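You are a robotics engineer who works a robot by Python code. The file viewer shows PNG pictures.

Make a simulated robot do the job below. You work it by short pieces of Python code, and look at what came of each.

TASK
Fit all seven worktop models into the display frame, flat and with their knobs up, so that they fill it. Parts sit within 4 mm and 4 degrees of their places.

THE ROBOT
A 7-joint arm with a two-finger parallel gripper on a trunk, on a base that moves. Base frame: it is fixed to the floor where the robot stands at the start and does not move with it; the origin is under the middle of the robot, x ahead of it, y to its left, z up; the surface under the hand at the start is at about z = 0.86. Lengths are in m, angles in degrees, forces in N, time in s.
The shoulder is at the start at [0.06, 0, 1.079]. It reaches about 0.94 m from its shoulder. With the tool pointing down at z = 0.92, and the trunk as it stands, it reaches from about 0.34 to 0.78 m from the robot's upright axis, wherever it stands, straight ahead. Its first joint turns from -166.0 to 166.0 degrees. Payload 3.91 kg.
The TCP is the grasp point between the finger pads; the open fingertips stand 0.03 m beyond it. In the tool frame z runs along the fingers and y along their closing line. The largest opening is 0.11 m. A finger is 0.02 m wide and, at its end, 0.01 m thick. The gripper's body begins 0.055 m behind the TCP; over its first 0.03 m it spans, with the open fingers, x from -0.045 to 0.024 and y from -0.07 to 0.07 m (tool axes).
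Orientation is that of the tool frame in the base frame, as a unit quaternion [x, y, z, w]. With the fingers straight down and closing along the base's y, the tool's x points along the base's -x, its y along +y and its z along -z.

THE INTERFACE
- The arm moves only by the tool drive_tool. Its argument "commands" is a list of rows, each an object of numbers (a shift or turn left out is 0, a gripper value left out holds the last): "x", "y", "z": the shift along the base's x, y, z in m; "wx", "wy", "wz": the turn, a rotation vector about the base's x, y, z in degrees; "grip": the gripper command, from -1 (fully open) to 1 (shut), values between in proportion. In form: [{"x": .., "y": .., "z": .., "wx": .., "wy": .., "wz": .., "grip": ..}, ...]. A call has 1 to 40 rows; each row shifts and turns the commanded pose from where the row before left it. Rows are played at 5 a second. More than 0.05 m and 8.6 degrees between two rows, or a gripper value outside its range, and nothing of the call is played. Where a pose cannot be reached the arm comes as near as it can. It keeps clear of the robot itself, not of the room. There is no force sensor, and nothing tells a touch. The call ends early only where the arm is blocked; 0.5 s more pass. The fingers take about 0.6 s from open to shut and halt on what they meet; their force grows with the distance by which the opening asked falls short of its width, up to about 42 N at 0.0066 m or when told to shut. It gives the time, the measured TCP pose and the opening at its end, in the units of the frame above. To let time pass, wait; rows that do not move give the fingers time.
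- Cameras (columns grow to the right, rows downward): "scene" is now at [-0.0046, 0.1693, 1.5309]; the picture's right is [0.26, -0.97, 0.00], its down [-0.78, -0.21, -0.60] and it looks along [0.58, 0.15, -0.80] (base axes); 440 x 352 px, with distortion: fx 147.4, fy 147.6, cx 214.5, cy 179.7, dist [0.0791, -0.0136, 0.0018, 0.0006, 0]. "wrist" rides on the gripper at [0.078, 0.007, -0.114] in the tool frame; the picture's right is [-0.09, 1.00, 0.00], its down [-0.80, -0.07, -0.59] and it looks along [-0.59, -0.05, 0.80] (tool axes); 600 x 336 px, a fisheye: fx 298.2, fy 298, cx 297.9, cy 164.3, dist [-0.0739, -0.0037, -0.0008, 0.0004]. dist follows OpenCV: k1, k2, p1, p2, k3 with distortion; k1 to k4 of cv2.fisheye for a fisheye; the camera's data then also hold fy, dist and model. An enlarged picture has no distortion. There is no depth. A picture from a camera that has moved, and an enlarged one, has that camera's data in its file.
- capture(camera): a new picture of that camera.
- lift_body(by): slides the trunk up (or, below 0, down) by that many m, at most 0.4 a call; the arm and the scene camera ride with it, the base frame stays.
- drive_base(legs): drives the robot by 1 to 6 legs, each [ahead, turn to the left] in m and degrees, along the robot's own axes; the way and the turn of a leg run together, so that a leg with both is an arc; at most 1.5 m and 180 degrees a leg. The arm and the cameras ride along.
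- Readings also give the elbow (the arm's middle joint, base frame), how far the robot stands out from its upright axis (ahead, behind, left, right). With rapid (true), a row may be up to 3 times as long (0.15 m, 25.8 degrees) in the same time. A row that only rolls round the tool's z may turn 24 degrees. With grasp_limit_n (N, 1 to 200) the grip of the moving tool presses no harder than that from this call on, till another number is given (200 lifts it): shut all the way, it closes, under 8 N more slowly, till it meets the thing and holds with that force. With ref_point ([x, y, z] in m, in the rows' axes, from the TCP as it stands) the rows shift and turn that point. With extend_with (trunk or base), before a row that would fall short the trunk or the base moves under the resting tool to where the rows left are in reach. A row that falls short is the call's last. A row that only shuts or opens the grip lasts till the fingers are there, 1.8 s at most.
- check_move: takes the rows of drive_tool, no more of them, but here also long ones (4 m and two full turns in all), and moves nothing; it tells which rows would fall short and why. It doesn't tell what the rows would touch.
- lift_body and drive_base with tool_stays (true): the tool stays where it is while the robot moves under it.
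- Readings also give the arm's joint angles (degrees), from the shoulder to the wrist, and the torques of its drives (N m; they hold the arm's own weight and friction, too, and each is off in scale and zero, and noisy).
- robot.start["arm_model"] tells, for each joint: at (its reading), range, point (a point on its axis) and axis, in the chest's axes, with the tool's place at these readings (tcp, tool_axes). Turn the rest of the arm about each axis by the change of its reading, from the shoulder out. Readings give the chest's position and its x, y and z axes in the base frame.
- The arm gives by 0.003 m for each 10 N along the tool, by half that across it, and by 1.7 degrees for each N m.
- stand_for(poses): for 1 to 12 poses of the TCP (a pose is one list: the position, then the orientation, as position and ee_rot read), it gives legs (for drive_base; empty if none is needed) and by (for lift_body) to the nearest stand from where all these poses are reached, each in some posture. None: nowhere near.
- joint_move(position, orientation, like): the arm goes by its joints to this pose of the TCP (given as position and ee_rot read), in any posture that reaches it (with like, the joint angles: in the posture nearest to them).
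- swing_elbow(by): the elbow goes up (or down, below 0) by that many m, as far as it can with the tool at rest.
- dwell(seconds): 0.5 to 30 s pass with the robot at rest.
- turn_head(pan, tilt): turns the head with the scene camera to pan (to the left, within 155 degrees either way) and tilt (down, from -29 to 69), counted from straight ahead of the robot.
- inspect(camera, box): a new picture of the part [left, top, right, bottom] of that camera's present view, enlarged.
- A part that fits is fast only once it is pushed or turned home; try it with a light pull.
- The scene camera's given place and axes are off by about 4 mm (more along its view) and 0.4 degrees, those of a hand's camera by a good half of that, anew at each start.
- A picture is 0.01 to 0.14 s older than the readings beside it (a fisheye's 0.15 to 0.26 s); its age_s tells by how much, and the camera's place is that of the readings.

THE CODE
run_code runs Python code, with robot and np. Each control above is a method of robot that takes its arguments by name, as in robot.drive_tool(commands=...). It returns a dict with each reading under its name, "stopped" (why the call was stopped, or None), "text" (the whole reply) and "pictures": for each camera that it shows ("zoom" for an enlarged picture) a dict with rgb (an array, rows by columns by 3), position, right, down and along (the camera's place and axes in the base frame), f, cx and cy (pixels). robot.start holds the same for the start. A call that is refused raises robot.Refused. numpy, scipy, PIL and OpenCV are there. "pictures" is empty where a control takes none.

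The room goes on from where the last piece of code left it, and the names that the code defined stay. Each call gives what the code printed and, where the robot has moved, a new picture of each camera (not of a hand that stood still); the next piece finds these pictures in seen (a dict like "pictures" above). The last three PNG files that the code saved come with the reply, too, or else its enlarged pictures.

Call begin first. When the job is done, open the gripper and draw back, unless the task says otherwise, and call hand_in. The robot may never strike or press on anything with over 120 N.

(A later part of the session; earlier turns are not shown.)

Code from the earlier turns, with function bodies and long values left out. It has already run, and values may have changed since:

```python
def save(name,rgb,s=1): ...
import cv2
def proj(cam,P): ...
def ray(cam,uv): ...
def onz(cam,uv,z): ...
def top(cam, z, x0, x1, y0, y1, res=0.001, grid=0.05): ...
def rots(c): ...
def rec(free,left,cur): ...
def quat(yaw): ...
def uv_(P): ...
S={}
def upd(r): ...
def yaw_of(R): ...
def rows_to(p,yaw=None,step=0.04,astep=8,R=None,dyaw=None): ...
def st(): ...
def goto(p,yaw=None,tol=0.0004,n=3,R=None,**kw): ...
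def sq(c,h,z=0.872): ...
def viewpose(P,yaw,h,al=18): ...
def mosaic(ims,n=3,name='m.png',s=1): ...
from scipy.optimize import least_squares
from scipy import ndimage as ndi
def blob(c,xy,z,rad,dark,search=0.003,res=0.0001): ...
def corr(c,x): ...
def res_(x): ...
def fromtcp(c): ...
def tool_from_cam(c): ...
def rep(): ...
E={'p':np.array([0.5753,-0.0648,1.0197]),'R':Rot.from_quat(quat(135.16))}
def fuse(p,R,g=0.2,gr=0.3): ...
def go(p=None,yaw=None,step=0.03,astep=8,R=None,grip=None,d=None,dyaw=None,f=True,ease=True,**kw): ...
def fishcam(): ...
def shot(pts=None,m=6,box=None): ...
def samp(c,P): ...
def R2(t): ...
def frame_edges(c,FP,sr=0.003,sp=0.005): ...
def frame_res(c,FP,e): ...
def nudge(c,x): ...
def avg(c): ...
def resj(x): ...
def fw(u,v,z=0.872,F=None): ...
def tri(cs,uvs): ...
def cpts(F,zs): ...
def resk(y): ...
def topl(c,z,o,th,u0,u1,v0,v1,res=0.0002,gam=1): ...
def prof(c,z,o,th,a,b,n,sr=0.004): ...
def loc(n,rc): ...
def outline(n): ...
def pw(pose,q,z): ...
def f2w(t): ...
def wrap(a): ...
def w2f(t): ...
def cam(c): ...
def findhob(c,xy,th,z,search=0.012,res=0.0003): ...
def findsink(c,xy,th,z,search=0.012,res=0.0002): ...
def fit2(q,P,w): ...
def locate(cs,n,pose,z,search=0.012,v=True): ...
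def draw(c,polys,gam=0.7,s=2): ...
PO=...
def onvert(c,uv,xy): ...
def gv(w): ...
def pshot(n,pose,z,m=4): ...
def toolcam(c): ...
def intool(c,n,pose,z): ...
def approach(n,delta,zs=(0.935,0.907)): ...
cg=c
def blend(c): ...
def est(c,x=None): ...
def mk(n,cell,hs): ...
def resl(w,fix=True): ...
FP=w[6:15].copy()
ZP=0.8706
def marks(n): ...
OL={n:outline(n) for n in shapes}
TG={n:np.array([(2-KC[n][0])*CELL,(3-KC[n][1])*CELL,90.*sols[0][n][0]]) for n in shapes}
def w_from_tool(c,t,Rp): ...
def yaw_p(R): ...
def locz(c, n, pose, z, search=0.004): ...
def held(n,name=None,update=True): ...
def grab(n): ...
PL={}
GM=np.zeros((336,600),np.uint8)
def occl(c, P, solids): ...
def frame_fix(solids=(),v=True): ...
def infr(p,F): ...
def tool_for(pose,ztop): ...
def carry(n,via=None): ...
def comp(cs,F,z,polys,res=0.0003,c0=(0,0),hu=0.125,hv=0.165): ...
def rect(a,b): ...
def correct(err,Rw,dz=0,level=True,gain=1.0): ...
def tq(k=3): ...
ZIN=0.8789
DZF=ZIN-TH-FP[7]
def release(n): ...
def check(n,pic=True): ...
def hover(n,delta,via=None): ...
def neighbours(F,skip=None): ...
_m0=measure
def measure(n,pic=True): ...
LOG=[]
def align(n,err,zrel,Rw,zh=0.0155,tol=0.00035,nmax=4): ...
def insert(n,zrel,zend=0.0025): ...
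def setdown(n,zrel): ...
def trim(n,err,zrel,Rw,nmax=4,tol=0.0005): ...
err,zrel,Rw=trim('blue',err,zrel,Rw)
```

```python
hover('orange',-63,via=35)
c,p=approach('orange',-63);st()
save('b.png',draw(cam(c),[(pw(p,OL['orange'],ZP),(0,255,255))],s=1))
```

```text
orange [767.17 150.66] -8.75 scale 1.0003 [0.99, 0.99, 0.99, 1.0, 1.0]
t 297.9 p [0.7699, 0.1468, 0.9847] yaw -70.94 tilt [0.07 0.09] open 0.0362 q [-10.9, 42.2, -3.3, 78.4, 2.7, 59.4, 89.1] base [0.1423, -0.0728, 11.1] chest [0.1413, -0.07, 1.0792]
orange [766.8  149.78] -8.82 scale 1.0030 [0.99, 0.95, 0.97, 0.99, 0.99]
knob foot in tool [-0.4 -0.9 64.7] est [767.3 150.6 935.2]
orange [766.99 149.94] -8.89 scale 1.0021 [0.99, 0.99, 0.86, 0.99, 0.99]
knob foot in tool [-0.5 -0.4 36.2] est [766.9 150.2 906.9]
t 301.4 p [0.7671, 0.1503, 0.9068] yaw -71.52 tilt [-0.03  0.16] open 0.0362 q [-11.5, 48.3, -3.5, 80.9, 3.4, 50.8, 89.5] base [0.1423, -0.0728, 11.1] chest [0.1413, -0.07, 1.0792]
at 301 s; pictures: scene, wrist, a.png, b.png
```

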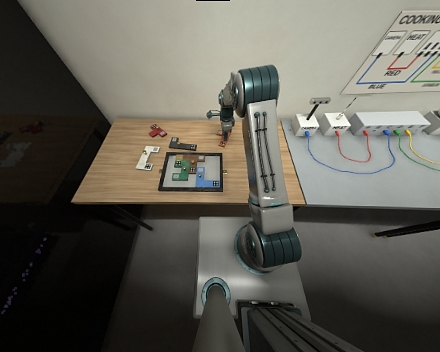

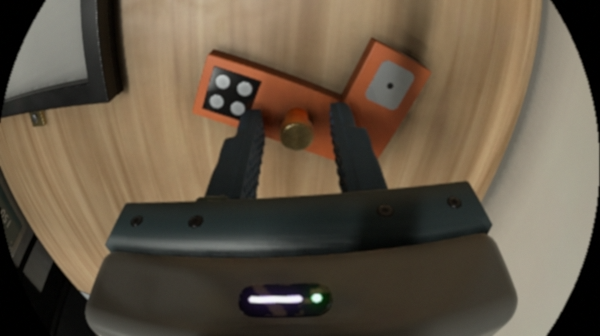

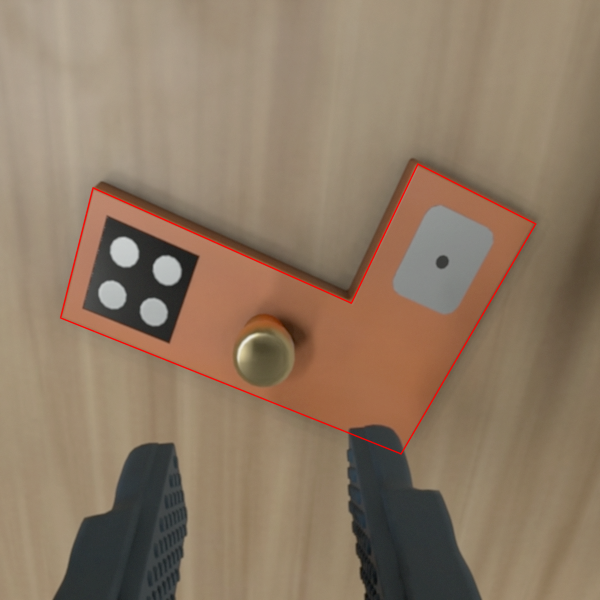

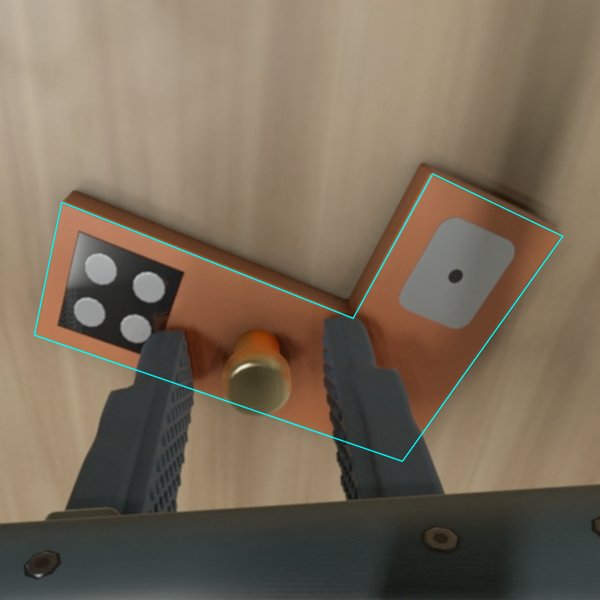

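```python
grab('orange');carry('orange',via=28);err,zrel,Rw,F=measure('orange')
```

```text
orange [766.34 150.08] -8.80 scale 1.0000 [0.99, 0.99, 0.82, 1.0, 0.99]
gripped 0.0168 z 0.8708 [ 0.06 -0.48 34.45] tilt in tool [ 0.01 -0.05] [0.64, -22.53, -0.26, -7.67, -0.04, -0.09, 0.24]
[1.05, -23.16, -0.28, -8.62, -0.02, 0.14, 0.21]
orange [766.09 148.88] -8.80 scale 1.0000 [0.99, 0.99, 0.87, 1.0, 0.99]
 in tool [ 2.000e-02 -5.100e-01  3.451e+01] turn 0.04 moved [-0.03 -0.03  0.06] open 0.0168
orange [522.87 400.55] -169.52 scale 1.0000 [0.99, 0.96, 0.95, 0.93, 0.91]
 in tool [-3.000e-02 -5.100e-01  3.486e+01] turn 0.04 moved [-0.05 -0.    0.35] open 0.0168
t 321.3 p [0.5226, 0.4003, 0.9291] yaw 127.64 tilt [-0.1   0.05] open 0.0168 q [-16.4, 48.3, 41.9, 91.7, -37.4, 54.9, -45.6] base [0.1423, -0.0728, 11.1] chest [0.1421, -0.0706, 1.0788]
orange [522.25 400.04] -169.49 scale 1.0000 [0.99, 0.96, 0.96, 0.96, 0.93]
 in tool [-0.04 -0.46 34.77] turn -0.12 moved [-0.01  0.06 -0.09] open 0.0168
 frame seen off by [ 1.43 -0.36] 0.05 deg z -0.43 sd [0.33 0.26 0.1  0.24]
   [('u-o', 74, -0.0), ('u+o', 4, -0.13), ('v+o', 16, 0.01)]
 ERR u,v mm [-1.77  0.2 ] deg -0.17 | above floor 14.0 mm tilt [0.08 0.05] tq [-21.06, -7.14, 0.24]
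   neighbours vs stored [('green', 'sink', [0.05, 0.35]), ('green', 'hob', [0.11, 0.24])]
at 321 s; pictures: scene, wrist, a.png, b.png
```

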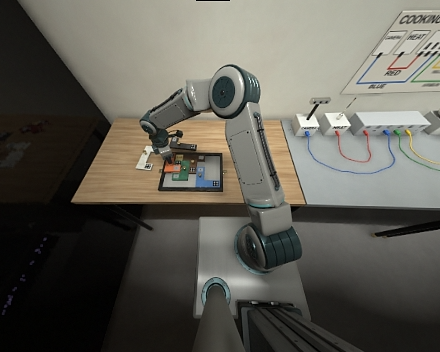

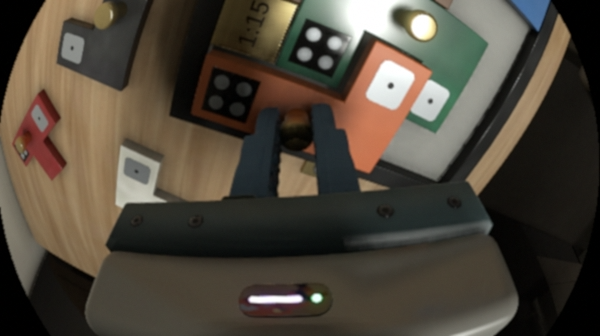

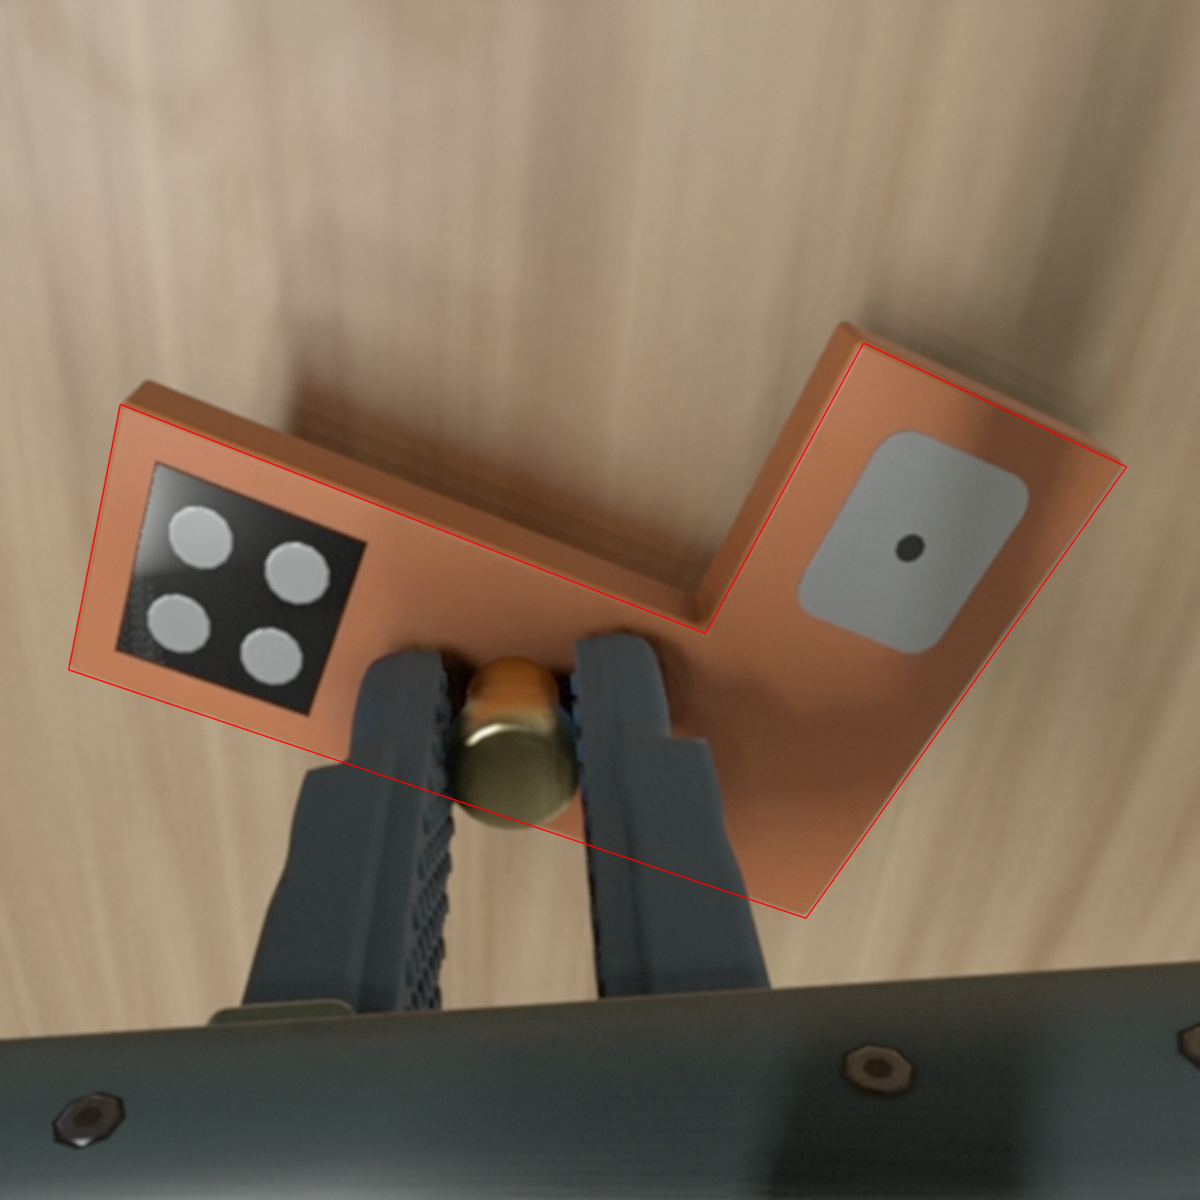

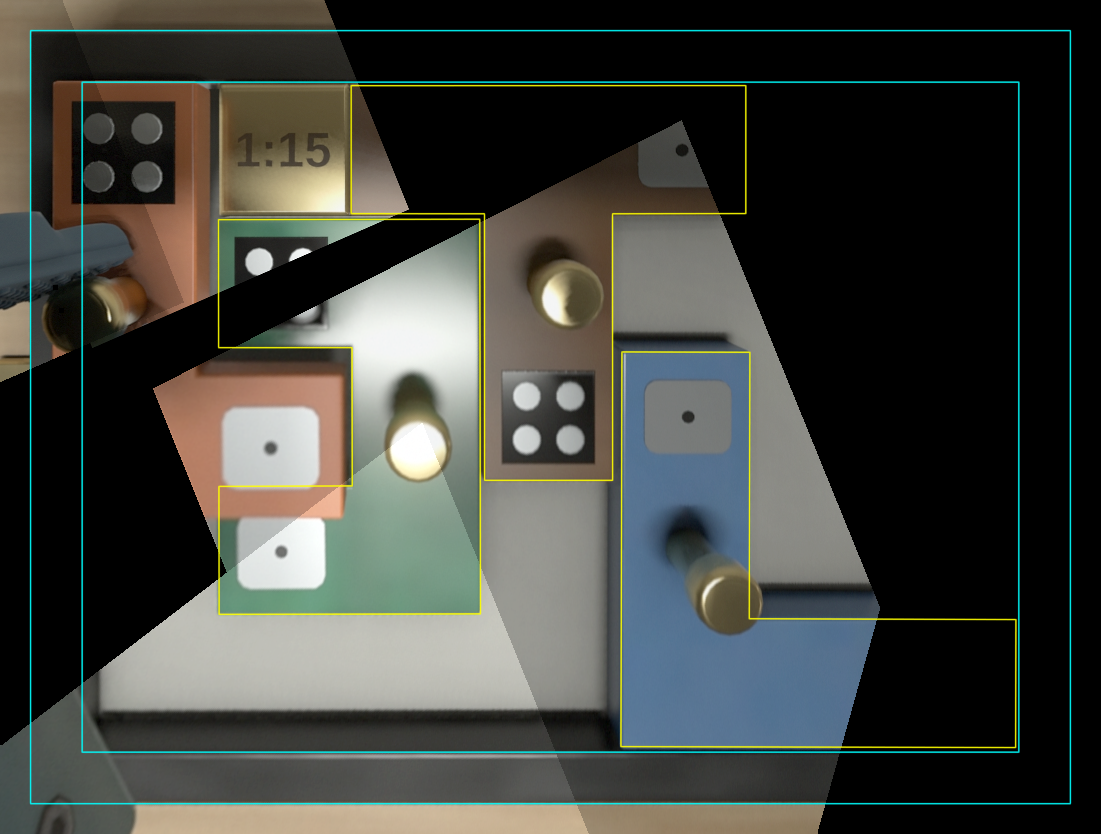

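```python
PL['green']=PL['green']+[0.00005,0.0002,0]
_ff=frame_fix
def frame_fix(solids=(),v=True,skip=None):
    F=_ff(solids,False);cs=S['tiles'];EG=S['EG'];ob=[]
    for m,t in PL.items():
        if m==skip: continue
        g=np.r_[fw(t[0],t[1],0,F)[:2],t[2]+F[2]];z=ZIN+F[6]-FP[6];P=pw(g,marks(m),z);Q=pw(t,marks(m),0)[:,:2]
        for nm,js in(('sink',[0]),('hob',[1,2,3,4])):
            uv=proj(fishcam(),P[js].mean(0))
            if not(40<uv[0]<560 and -75<uv[1]<215) or GM[int(np.clip(uv[1],0,335)),int(uv[0])]: continue
            c=cam(shot(box=[max(0,uv[0]-50),max(0,uv[1]-50),min(600,uv[0]+50),max(40,uv[1]+50)] if uv[1]>0 else [max(0,uv[0]-100),0,min(600,uv[0]+100),20]));d=[]
            for j in js:
                b,s_=blob(c,P[j],z,0.0019 if j==0 else 0.0042,j==0,search=0.002)
                if b is not None and s_>0.92: d.append((proj(c,b),Q[j]))
            if d: ob.append((m+'.'+nm,c,np.array([a for a,b in d]),np.array([b for a,b in d])))
    def Fx(x): F=FP.copy();F[:3]+=x[:3];F[6:]+=x[3];return F
    def nb(x): F=Fx(x);return [(((onz(c,uv,ZIN+0.0002+x[3])[:,:2]-F[:2])@R2(F[2]))-q).mean(0)*1000 for _,c,uv,q in ob]
    rob=lambda r,s:np.sign(r)*np.sqrt(np.log1p((r/s)**2))
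    def rf(x):
        r=np.concatenate([frame_res(c,Fx(x),e) for c,e in zip(cs,EG)])
        return np.r_[rob(r,0.3)*0.3,rob(np.ravel(nb(x)),0.5)*1.6,x[:2]/0.0012,x[2]/0.15,x[3]/0.0005]
    s=least_squares(rf,np.r_[(F-FP)[:3],F[6]-FP[6]],x_scale=[0.001,0.001,0.1,0.001]);x=s.x
    e=np.concatenate(EG);r=np.concatenate([frame_res(c,Fx(x),e_) for c,e_ in zip(cs,EG)])
    if v:
        print(' frame off',(x[:2]*1000).round(2),'%.2f deg'%x[2],'z %.2f'%(x[3]*1000),[('uv'[a]+'+-'[g<0]+'io'[o],int(m.sum()),round(float(np.median(r[m])),2)) for a in(0,1) for g in(-1,1) for o in(0,1) if (m:=(e[:,0]==a)&(e[:,1]==g)&(e[:,2]==o)).any()])
        print('   ',[(o[0],a.round(2).tolist()) for o,a in zip(ob,nb(x))])
    return Fx(x)
def measure(n,pic=True):
    err,zrel,Rw,F=_m0(n,pic);return err,zrel-DZF,Rw,F
correct(err,Rw,level=False,gain=0.85);err,zrel,Rw,F=measure('orange');err,zrel,Rw=trim('orange',err,zrel,Rw,tol=0.0006)
```

```text
orange [523.37 400.28] -169.47 scale 1.0000 [0.99, 0.96, 0.95, 0.96, 0.92]
 in tool [-3.000e-02 -4.400e-01  3.477e+01] turn 0.02 moved [0.01 0.02 0.  ] open 0.0168
 frame off [ 1.46 -0.49] 0.06 deg z -0.12 [('u-o', 74, 0.11), ('u+o', 4, -0.12), ('v+o', 16, 0.01)]
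    [('green.sink', [0.06, 0.01]), ('green.hob', [0.03, -0.08]), ('brown.hob', [-0.11, 0.29]), ('blue.sink', [0.16, -0.23])]
 ERR u,v mm [-0.61  0.36] deg -0.16 | above floor 14.3 mm tilt [ 0.07 -0.  ] tq [-21.25, -7.31, 0.22]
 worst corner 0.77 mm
orange [524.12 401.62] -169.43 scale 1.0000 [0.99, 0.96, 0.96, 0.95, 0.93]
 in tool [-3.000e-02 -4.400e-01  3.477e+01] turn -0.01 moved [-0.  0. -0.] open 0.0168
 frame off [1.16 0.29] 0.09 deg z 0.06 [('u-o', 74, 0.12), ('u+o', 3, -0.14), ('v+o', 16, 0.01)]
    [('green.sink', [0.02, 0.03]), ('green.hob', [0.04, -0.08]), ('brown.hob', [-0.08, 0.28]), ('blue.sink', [0.2, -0.22])]
 ERR u,v mm [0.59 0.68] deg -0.14 | above floor 13.4 mm tilt [0.09 0.02] tq [-21.24, -7.35, 0.2]
 worst corner 0.83 mm
orange [524.36 400.43] -168.97 scale 1.0000 [0.99, 0.96, 0.95, 0.95, 0.92]
 in tool [-0.04 -0.44 34.75] turn 0.01 moved [-0.   -0.   -0.02] open 0.0168
 frame off [2.   0.06] 0.02 deg z -0.24 [('u-o', 74, 0.01), ('u+o', 3, -0.2), ('v+o', 16, 0.01)]
    [('green.sink', [0.1, -0.0]), ('green.hob', [0.02, -0.01]), ('brown.hob', [-0.13, 0.29]), ('blue.sink', [0.13, -0.3])]
 ERR u,v mm [-0.33 -0.1 ] deg 0.39 | above floor 13.7 mm tilt [-0.02  0.1 ] tq [-20.66, -7.52, 0.19]
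 worst corner 0.50 mm
at 324 s; pictures: scene, wrist, b.png
```

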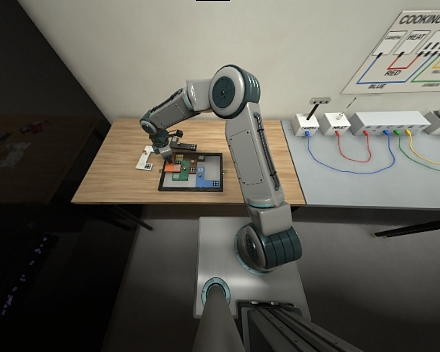

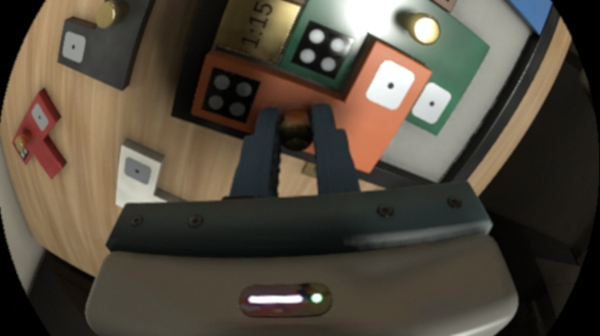

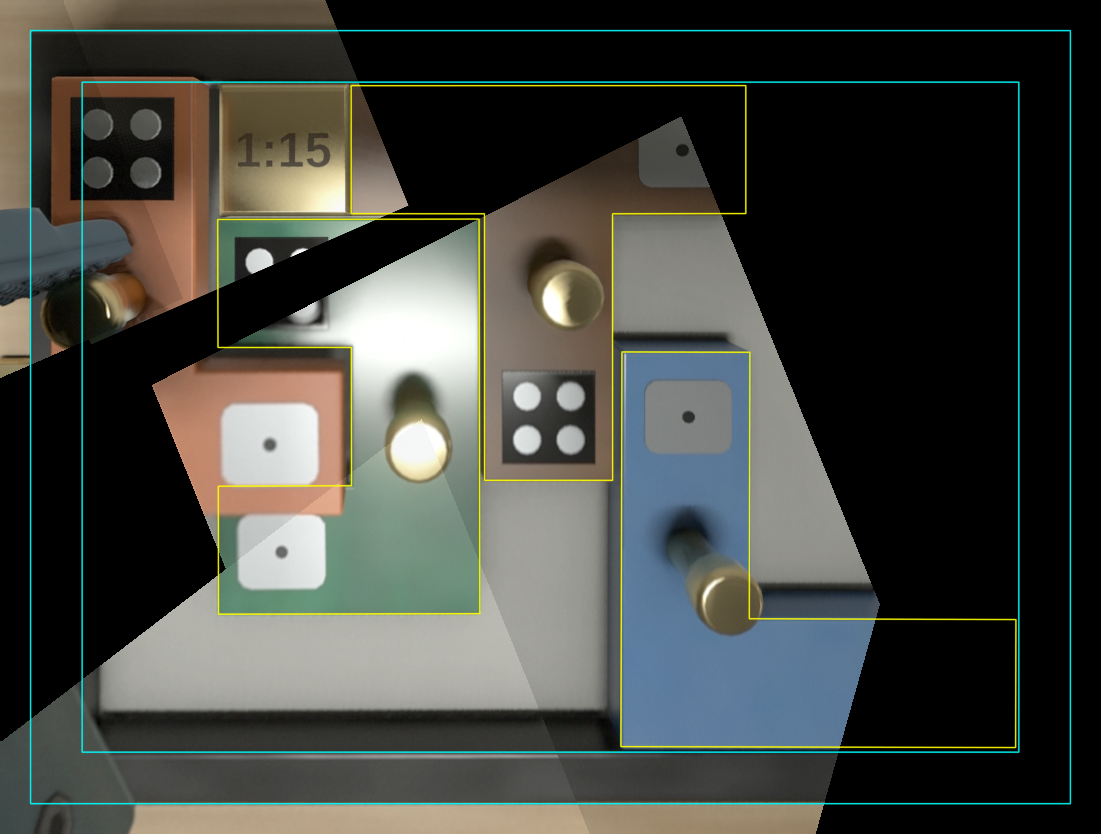

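```python
correct(err-np.array([0.0001,0.0003,0]),Rw,level=False,gain=0.4);err,zrel,Rw,F=measure('orange',False)
if np.abs(pw(TG['orange']+err-[0.0001,0.0003,0],OL['orange'],0)-pw(TG['orange'],OL['orange'],0)).max()<0.0009:
    ok=insert('orange',zrel);err,zrel,Rw,F=measure('orange')
```

```text
orange [524.54 400.65] -168.97 scale 1.0000 [0.99, 0.96, 0.95, 0.96, 0.92]
 in tool [-0.04 -0.44 34.75] turn -0.00 moved [ 0.  0. -0.] open 0.0168
 frame off [ 2.04 -0.05] 0.02 deg z -0.28 [('u-o', 74, 0.01), ('u+o', 6, -0.23), ('v+o', 16, -0.02)]
    [('green.sink', [0.06, 0.03]), ('green.hob', [0.04, -0.0]), ('brown.hob', [-0.1, 0.26]), ('blue.sink', [0.16, -0.34])]
 ERR u,v mm [-0.12  0.19] deg 0.39 | above floor 13.8 mm tilt [-0.01  0.11] tq [-20.81, -7.28, 0.2]
  z 13.1 [-0.19  0.21  0.05 -0.14 -0.04  0.03]
  z 11.1 [-0.19  0.12 -0.05  0.12 -0.02  0.  ]
  z 9.1 [-0.1  -0.05  0.16  0.26 -0.05 -0.12]
  z 7.1 [ 0.09 -0.07 -0.2   0.34 -0.03  0.01]
  z 4.1 [-0.05 -0.02 -0.01  0.08 -0.04 -0.01]
  z 2.5 [ 0.16 -0.11 -0.32  0.34 -0.12  0.16]
orange [524.85 400.44] -169.04 scale 1.0000 [0.99, 0.96, 0.96, 0.96, 0.93]
 in tool [-0.04 -0.45 34.8 ] turn -0.00 moved [-0.   -0.01  0.05] open 0.0168
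 frame off [ 1.71 -0.04] 0.08 deg z -0.21 [('u-o', 68, 0.15), ('u+o', 8, -0.07), ('v+o', 10, -0.0)]
    [('green.sink', [0.15, -0.21]), ('green.hob', [0.06, -0.11]), ('brown.hob', [0.04, 0.55]), ('blue.sink', [0.23, 0.03])]
 ERR u,v mm [ 0.58 -0.17] deg 0.26 | above floor 1.5 mm tilt [0.1 0. ] tq [-20.92, -7.0, 0.39]
at 337 s; pictures: scene, wrist, b.png
```

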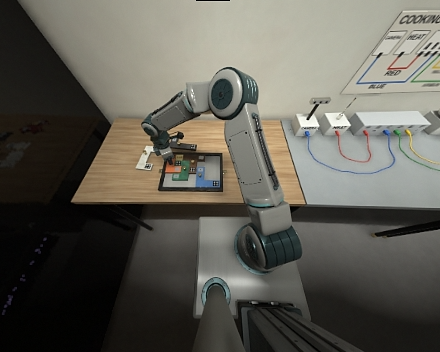

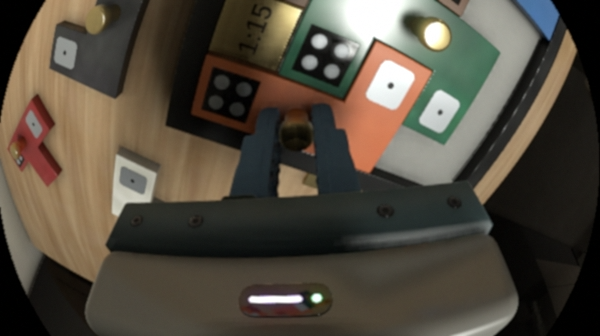

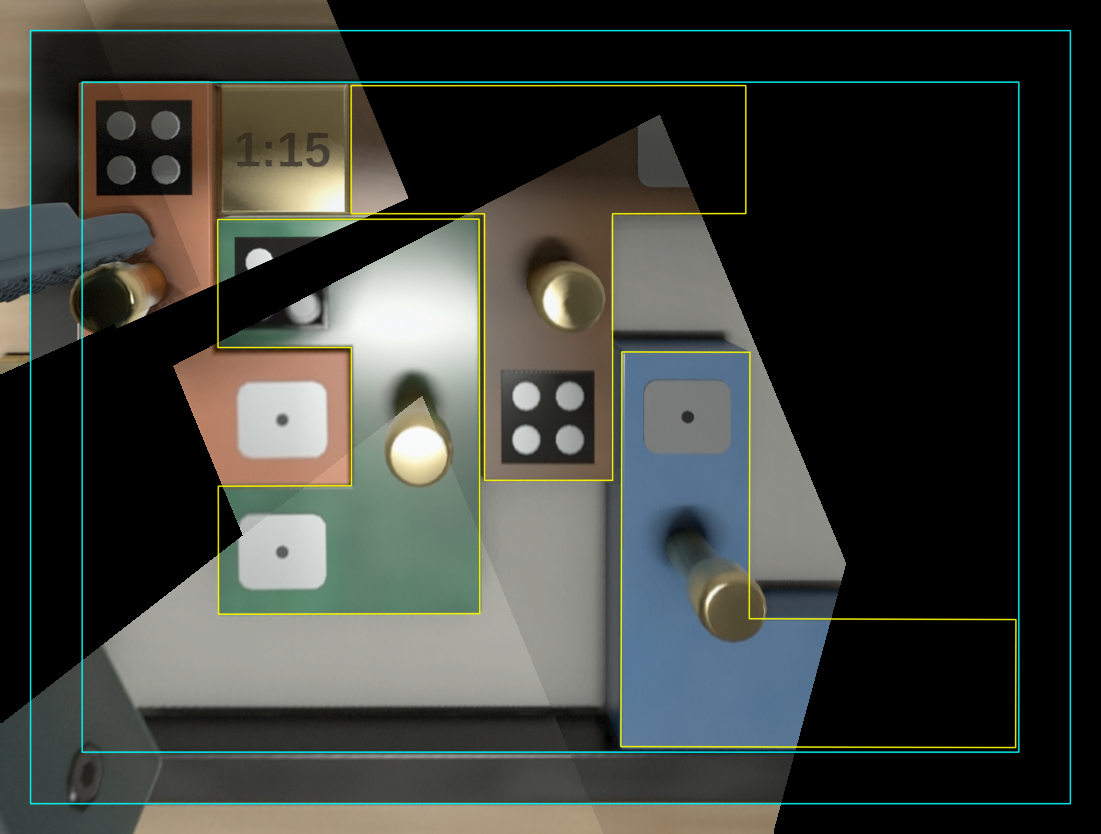

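```python
correct(err-np.array([0.0001,0.0003,0]),Rw,level=False,gain=0.6);err,zrel,Rw,F=measure('orange',False)
setdown('orange',zrel);release('orange')
```

```text
orange [523.68 400.71] -169.47 scale 1.0000 [0.99, 0.96, 0.96, 0.97, 0.93]
 in tool [-0.04 -0.45 34.78] turn -0.00 moved [-0.   -0.   -0.02] open 0.0168
 frame off [0.51 0.13] -0.02 deg z 0.14 [('u-o', 68, 0.05), ('u+o', 9, 0.03), ('v+o', 10, -0.01)]
    [('green.sink', [0.1, -0.12]), ('green.hob', [0.1, -0.12]), ('brown.hob', [-0.04, 0.54]), ('blue.sink', [0.1, -0.01])]
 ERR u,v mm [ 0.42 -0.01] deg -0.07 | above floor 1.8 mm tilt [0.06 0.05] tq [-21.15, -6.95, 0.21]
  z 1.0 [ 0.14 -0.05 -0.21  0.09 -0.02 -0.  ]
  z 0.2 [ 0.05 -0.25 -0.09  0.06  0.01 -0.04]
  z -0.6 [-0.1   0.48 -0.16  0.42 -0.   -0.1 ]
  z -1.4 [-0.42  0.71 -0.21  0.6  -0.01 -0.3 ]
 frame off [ 1.42 -0.44] 0.15 deg z -0.44 [('u-o', 86, 0.01), ('u+o', 3, -0.01), ('v+i', 15, -0.11), ('v+o', 8, 0.26)]
    [('green.sink', [-0.01, -0.13]), ('green.hob', [-0.03, -0.02]), ('brown.hob', [-0.14, 0.45]), ('blue.sink', [0.08, -0.14])]
orange [523.88 401.07] 190.60 scale 0.9996 [0.99, 0.96, 0.95, 0.97, 0.98]
 PLACED orange [0.25 0.91] -0.17 deg open 0.0336
at 352 s; pictures: scene, wrist, b.png
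```

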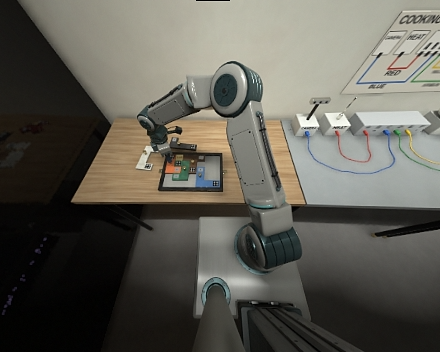

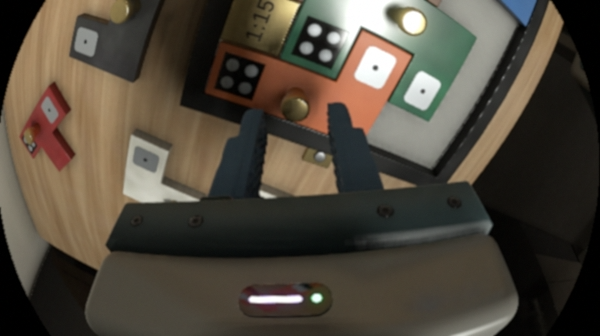

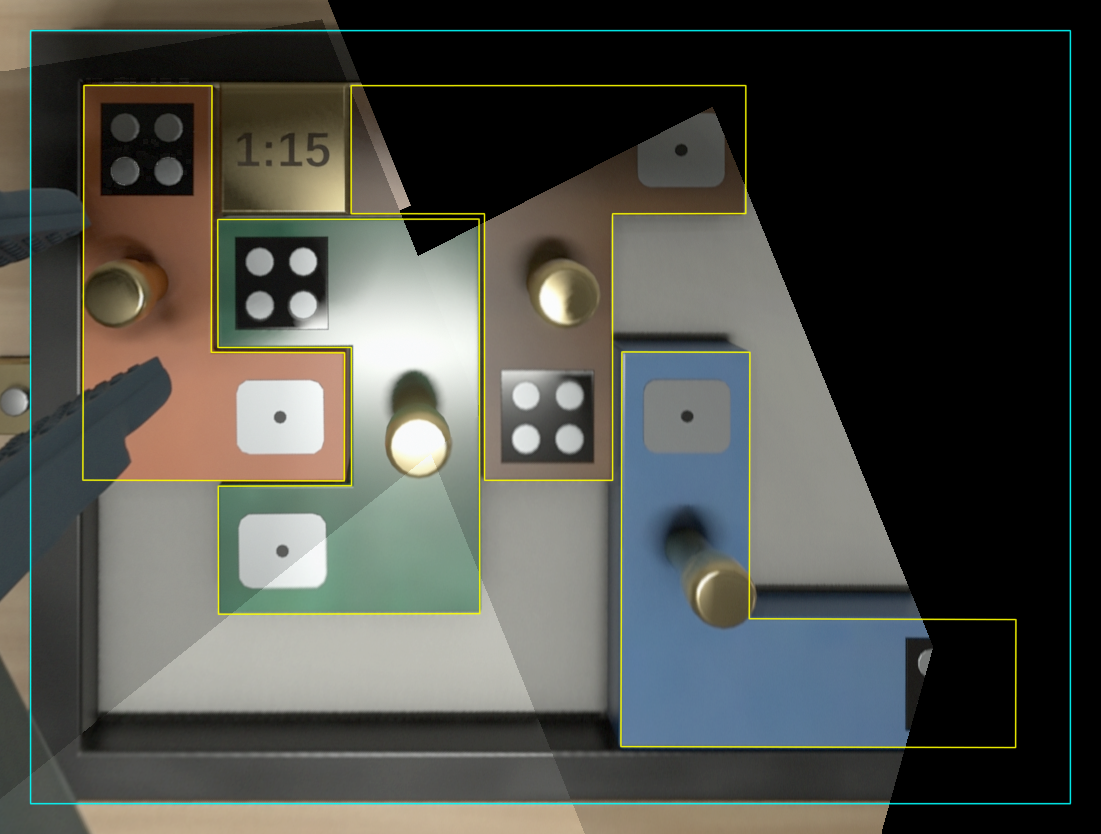

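```python
PL['brown']=PL['brown']+[-0.0001,0.0003,0]
hover('black',162)
c,p=approach('black',162);st()
save('b.png',draw(cam(c),[(pw(p,OL['black'],ZP),(0,255,255))],s=1))
```

```text
black marks not seen 0.98 0.25
Traceback (most recent call last):
  File "code48", line 3, in <module>
    hover('black',162)
    ~~~~~^^^^^^^^^^^^^
  File "code34", line 9, in hover
    if p is None: raise RuntimeError('not found')
                  ^^^^^^^^^^^^^^^^^^^^^^^^^^^^^^^
RuntimeError: not found
at 355 s; pictures: scene, wrist, a.png
```

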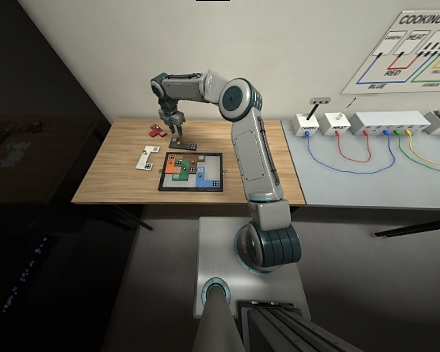

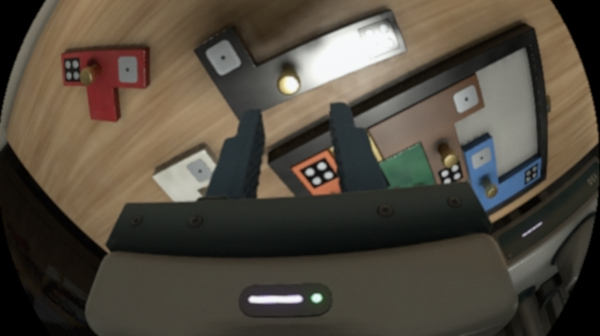

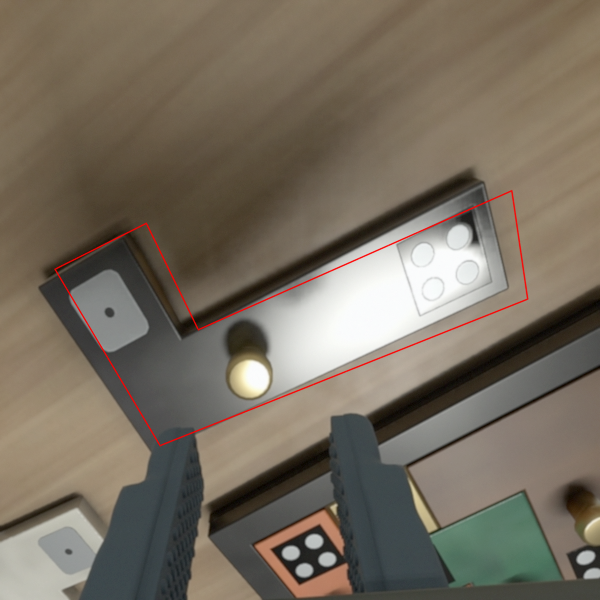

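```python
c=pshot('black',PO['black'],ZP,14)
P=onz(cam(c),[[109.5,312.5],[445.5,263]],ZP)[:,:2];q=marks('black')
p,sc=fit2(np.array([q[0],q[1:].mean(0)]),P,np.ones(2));print(p,sc);PO['black']=p
c,p=approach('black',162,zs=(0.93,0.907));st()
save('b.png',draw(cam(c),[(pw(p,OL['black'],ZP),(0,255,255))],s=2))
```

```text
[0.66034484 0.39857607 4.42942126] 1.0021070159164032
black marks not seen 0.59 0.94
Traceback (most recent call last):
  File "code49", line 5, in <module>
    c,p=approach('black',162,zs=(0.93,0.907));st()
        ~~~~~~~~^^^^^^^^^^^^^^^^^^^^^^^^^^^^^
  File "code26", line 7, in approach
    if p is None: raise RuntimeError('piece not found')
                  ^^^^^^^^^^^^^^^^^^^^^^^^^^^^^^^^^^^^^
RuntimeError: piece not found
at 358 s; pictures: scene, wrist, 730_zoom.png, 733_zoom.png
```

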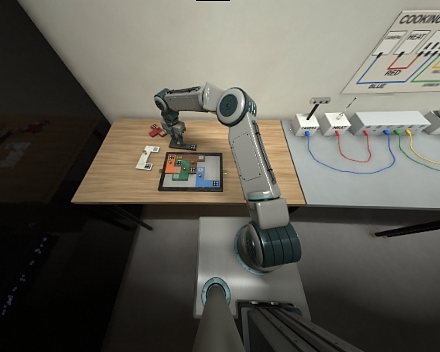

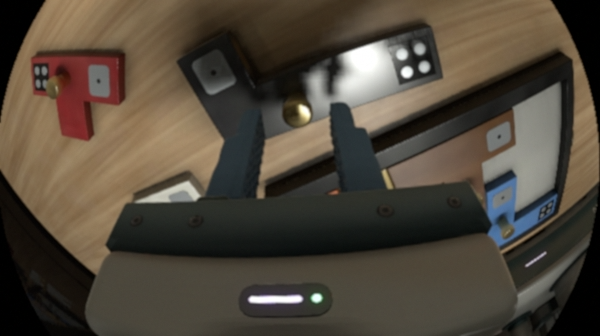

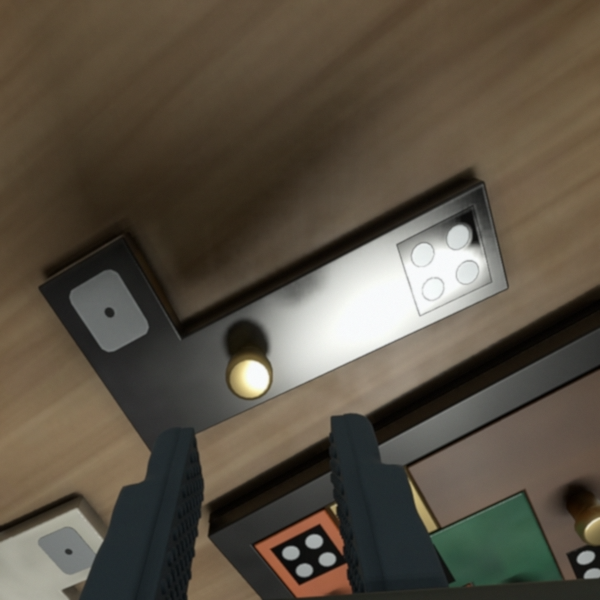

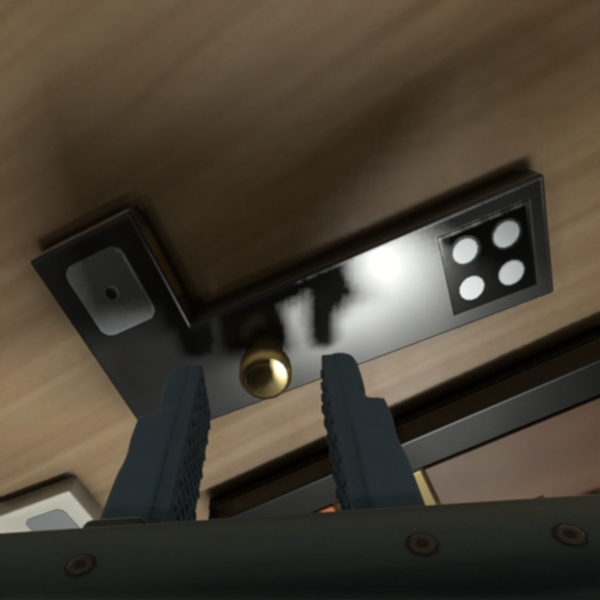

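```python
def ncc_plane(im,T):
    # correlation after removing a local plane from the window
    n=T.shape[0]//2;yy,xx=np.mgrid[-n:n+1,-n:n+1].astype(np.float32);im=(im-im.mean()).astype(np.float32)
    B=[np.ones_like(xx),xx,yy];B=[b/np.linalg.norm(b) for b in B];T=T-sum((T*b).sum()*b for b in B);T=(T/np.linalg.norm(T)).astype(np.float32)
    cc=lambda a,k:cv2.matchTemplate(a,k.astype(np.float32),cv2.TM_CCORR).astype(float)
    var=cc(im*im,np.ones_like(xx))-sum(cc(im,b)**2 for b in B)
    return cc(im,T)/np.sqrt(np.maximum(var,T.size*0.02**2))
def findsink(c,xy,th,z,search=0.012,res=0.0002):
    h=0.006+search;im=np.log(topl(c,z,xy,th,-h,h,-h,h,res).astype(np.float32).mean(2)+10)
    n=int(0.005/res);yy,xx=np.mgrid[-n:n+1,-n:n+1]*res;T=np.clip((np.hypot(xx,yy)-0.0019)/0.0004,-1,1).astype(np.float32)
    m=ncc_plane(im,T);i,j=np.unravel_index(m.argmax(),m.shape)
    return np.array(xy[:2])+R2(th)@[h-(i+n)*res,h-(j+n)*res],m.max()
def blob(c,xy,z,rad,dark,search=0.003,res=0.0001):
    h=rad*1.45+search
    im=top(c,z,xy[0]-h,xy[0]+h,xy[1]-h,xy[1]+h,res,0).astype(float).mean(2)/100
    n=int(rad*1.45/res);yy,xx=np.mgrid[-n:n+1,-n:n+1];rr=np.hypot(xx,yy)*res
    T=np.clip((rad-rr)/0.0004,-1,1).astype(np.float32)*(-1 if dark else 1)
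    m=ncc_plane(im,T);i,j=np.unravel_index(m.argmax(),m.shape)
    if i in(0,m.shape[0]-1) or j in (0,m.shape[1]-1): return None,0
    s_=m[i,j]
    # sub-pixel place from the edge alone, so that shading does not pull it
    g=ndi.gaussian_gradient_magnitude(im,2);ring=np.exp(-((rr-rad)/0.0003)**2).astype(np.float32)
    m=cv2.matchTemplate(np.sqrt(g).astype(np.float32),ring,cv2.TM_CCORR)
    i0,j0=max(1,i-4),max(1,j-4);sub=m[i0:min(i+5,m.shape[0]-1),j0:min(j+5,m.shape[1]-1)];a,b=np.unravel_index(sub.argmax(),sub.shape);i,j=i0+a,j0+b
    di=np.clip(0.5*(m[i-1,j]-m[i+1,j])/(m[i-1,j]-2*m[i,j]+m[i+1,j]),-1,1);dj=np.clip(0.5*(m[i,j-1]-m[i,j+1])/(m[i,j-1]-2*m[i,j]+m[i,j+1]),-1,1)
    return np.array([xy[0]+h-(i+di+n)*res,xy[1]+h-(j+dj+n)*res,z]),s_
print('check on the old green view',locate(cam(cg),'green',np.array([0.7955,-0.1664,3.8]),ZP,0.004))
c,p=approach('black',162,zs=(0.93,0.907));st()
save('b.png',draw(cam(c),[(pw(p,OL['black'],ZP),(0,255,255))],s=2))
```

```text
green [ 795.39 -166.58] 3.91 scale 0.9979 [0.99, 1.0, 0.99, 0.99, 0.99]
check on the old green view [ 0.79539111 -0.16657551  3.91028161]
black [660.53 398.8 ] 4.31 scale 1.0049 [0.95, 0.99, 0.99, 0.99, 0.98]
knob foot in tool [ 0.9 -0.1 59.4] est [659.9 398.8 930. ]
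black [661.2  398.79] 4.32 scale 1.0053 [0.99, 0.99, 1.0, 0.99, 0.99]
knob foot in tool [ 0.4 -0.3 36.2] est [660.7 398.7 906.9]
t 360.0 p [0.6604, 0.3987, 0.9069] yaw 166.56 tilt [ 0.1  -0.13] open 0.0358 q [-10.6, 63.9, 47.8, 67.3, -46.3, 67.4, -97.1] base [0.1423, -0.0728, 11.1] chest [0.142, -0.0708, 1.0784]
at 360 s; pictures: scene, wrist, b.png
```

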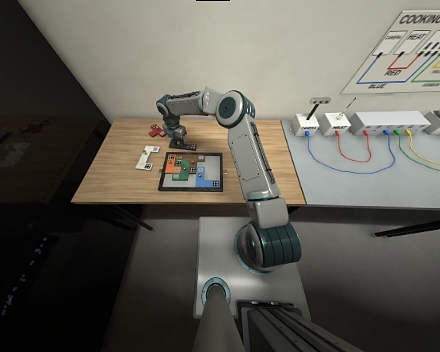

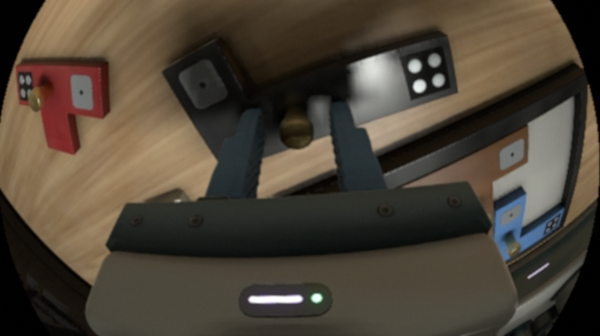

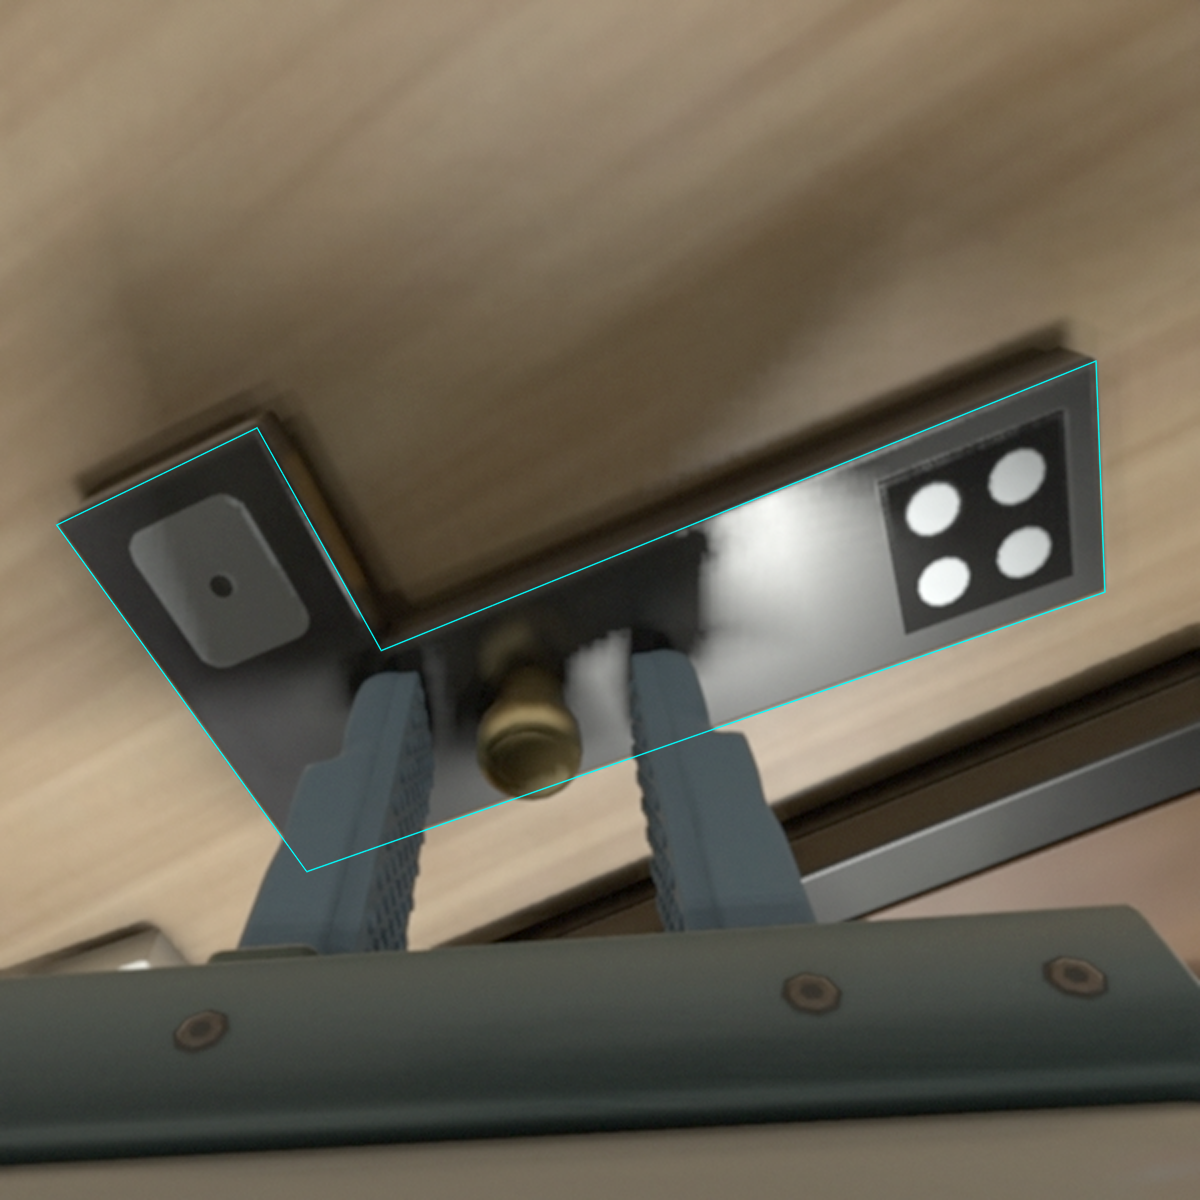

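```python
grab('black')
go([*E['p'][:2],0.975],step=0.015)
go([0.62,0.28,0.975],78,step=0.025,astep=6)
carry('black',via=-10);err,zrel,Rw,F=measure('black')
```

```text
black [660.84 399.79] 4.40 scale 1.0000 [0.98, 0.99, 1.0, 0.99, 0.99]
gripped 0.0167 z 0.8714 [-0.15 -0.4  33.97] tilt in tool [-0.09 -0.36] [1.04, -23.67, 5.77, -6.33, -0.1, -0.02, 0.23]
[0.86, -24.8, 6.33, -7.62, -0.13, 0.14, 0.17]
black [661.06 399.41] 4.24 scale 1.0000 [0.96, 0.99, 1.0, 0.99, 0.99]
 in tool [-0.12 -0.31 33.93] turn -0.08 moved [ 0.03  0.09 -0.05] open 0.0167
black [527.54 157.14] 100.83 scale 1.0000 [0.99, 0.99, 0.99, 0.99, 0.99]
 in tool [-0.22 -0.35 34.09] turn 0.02 moved [-0.1  -0.04  0.16] open 0.0167
t 384.0 p [0.5274, 0.1573, 0.9286] yaw -96.97 tilt [-0.17 -0.15] open 0.0167 q [-26.9, 22.7, -5.0, 126.6, 3.8, 31.0, 126.9] base [0.1423, -0.0728, 11.1] chest [0.1421, -0.0707, 1.0789]
black [527.32 156.95] 100.66 scale 1.0000 [0.99, 0.99, 0.99, 0.99, 0.99]
 in tool [-0.19 -0.29 34.1 ] turn -0.05 moved [0.03 0.06 0.01] open 0.0167
 frame off [ 0.31 -0.01] -0.02 deg z -0.65 [('u-o', 92, -0.09), ('u+i', 22, -0.16), ('u+o', 43, 0.09), ('v-o', 52, 0.03)]
    [('brown.sink', [-0.2, 0.14]), ('brown.hob', [-0.18, 0.09]), ('blue.sink', [-0.08, -0.17]), ('blue.hob', [-0.24, -0.08])]
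 ERR u,v mm [-0.62 -0.18] deg 0.06 | above floor 14.6 mm tilt [-0.23  0.01] tq [-15.31, -6.85, 0.18]
at 384 s; pictures: scene, wrist, a.png, b.png
```

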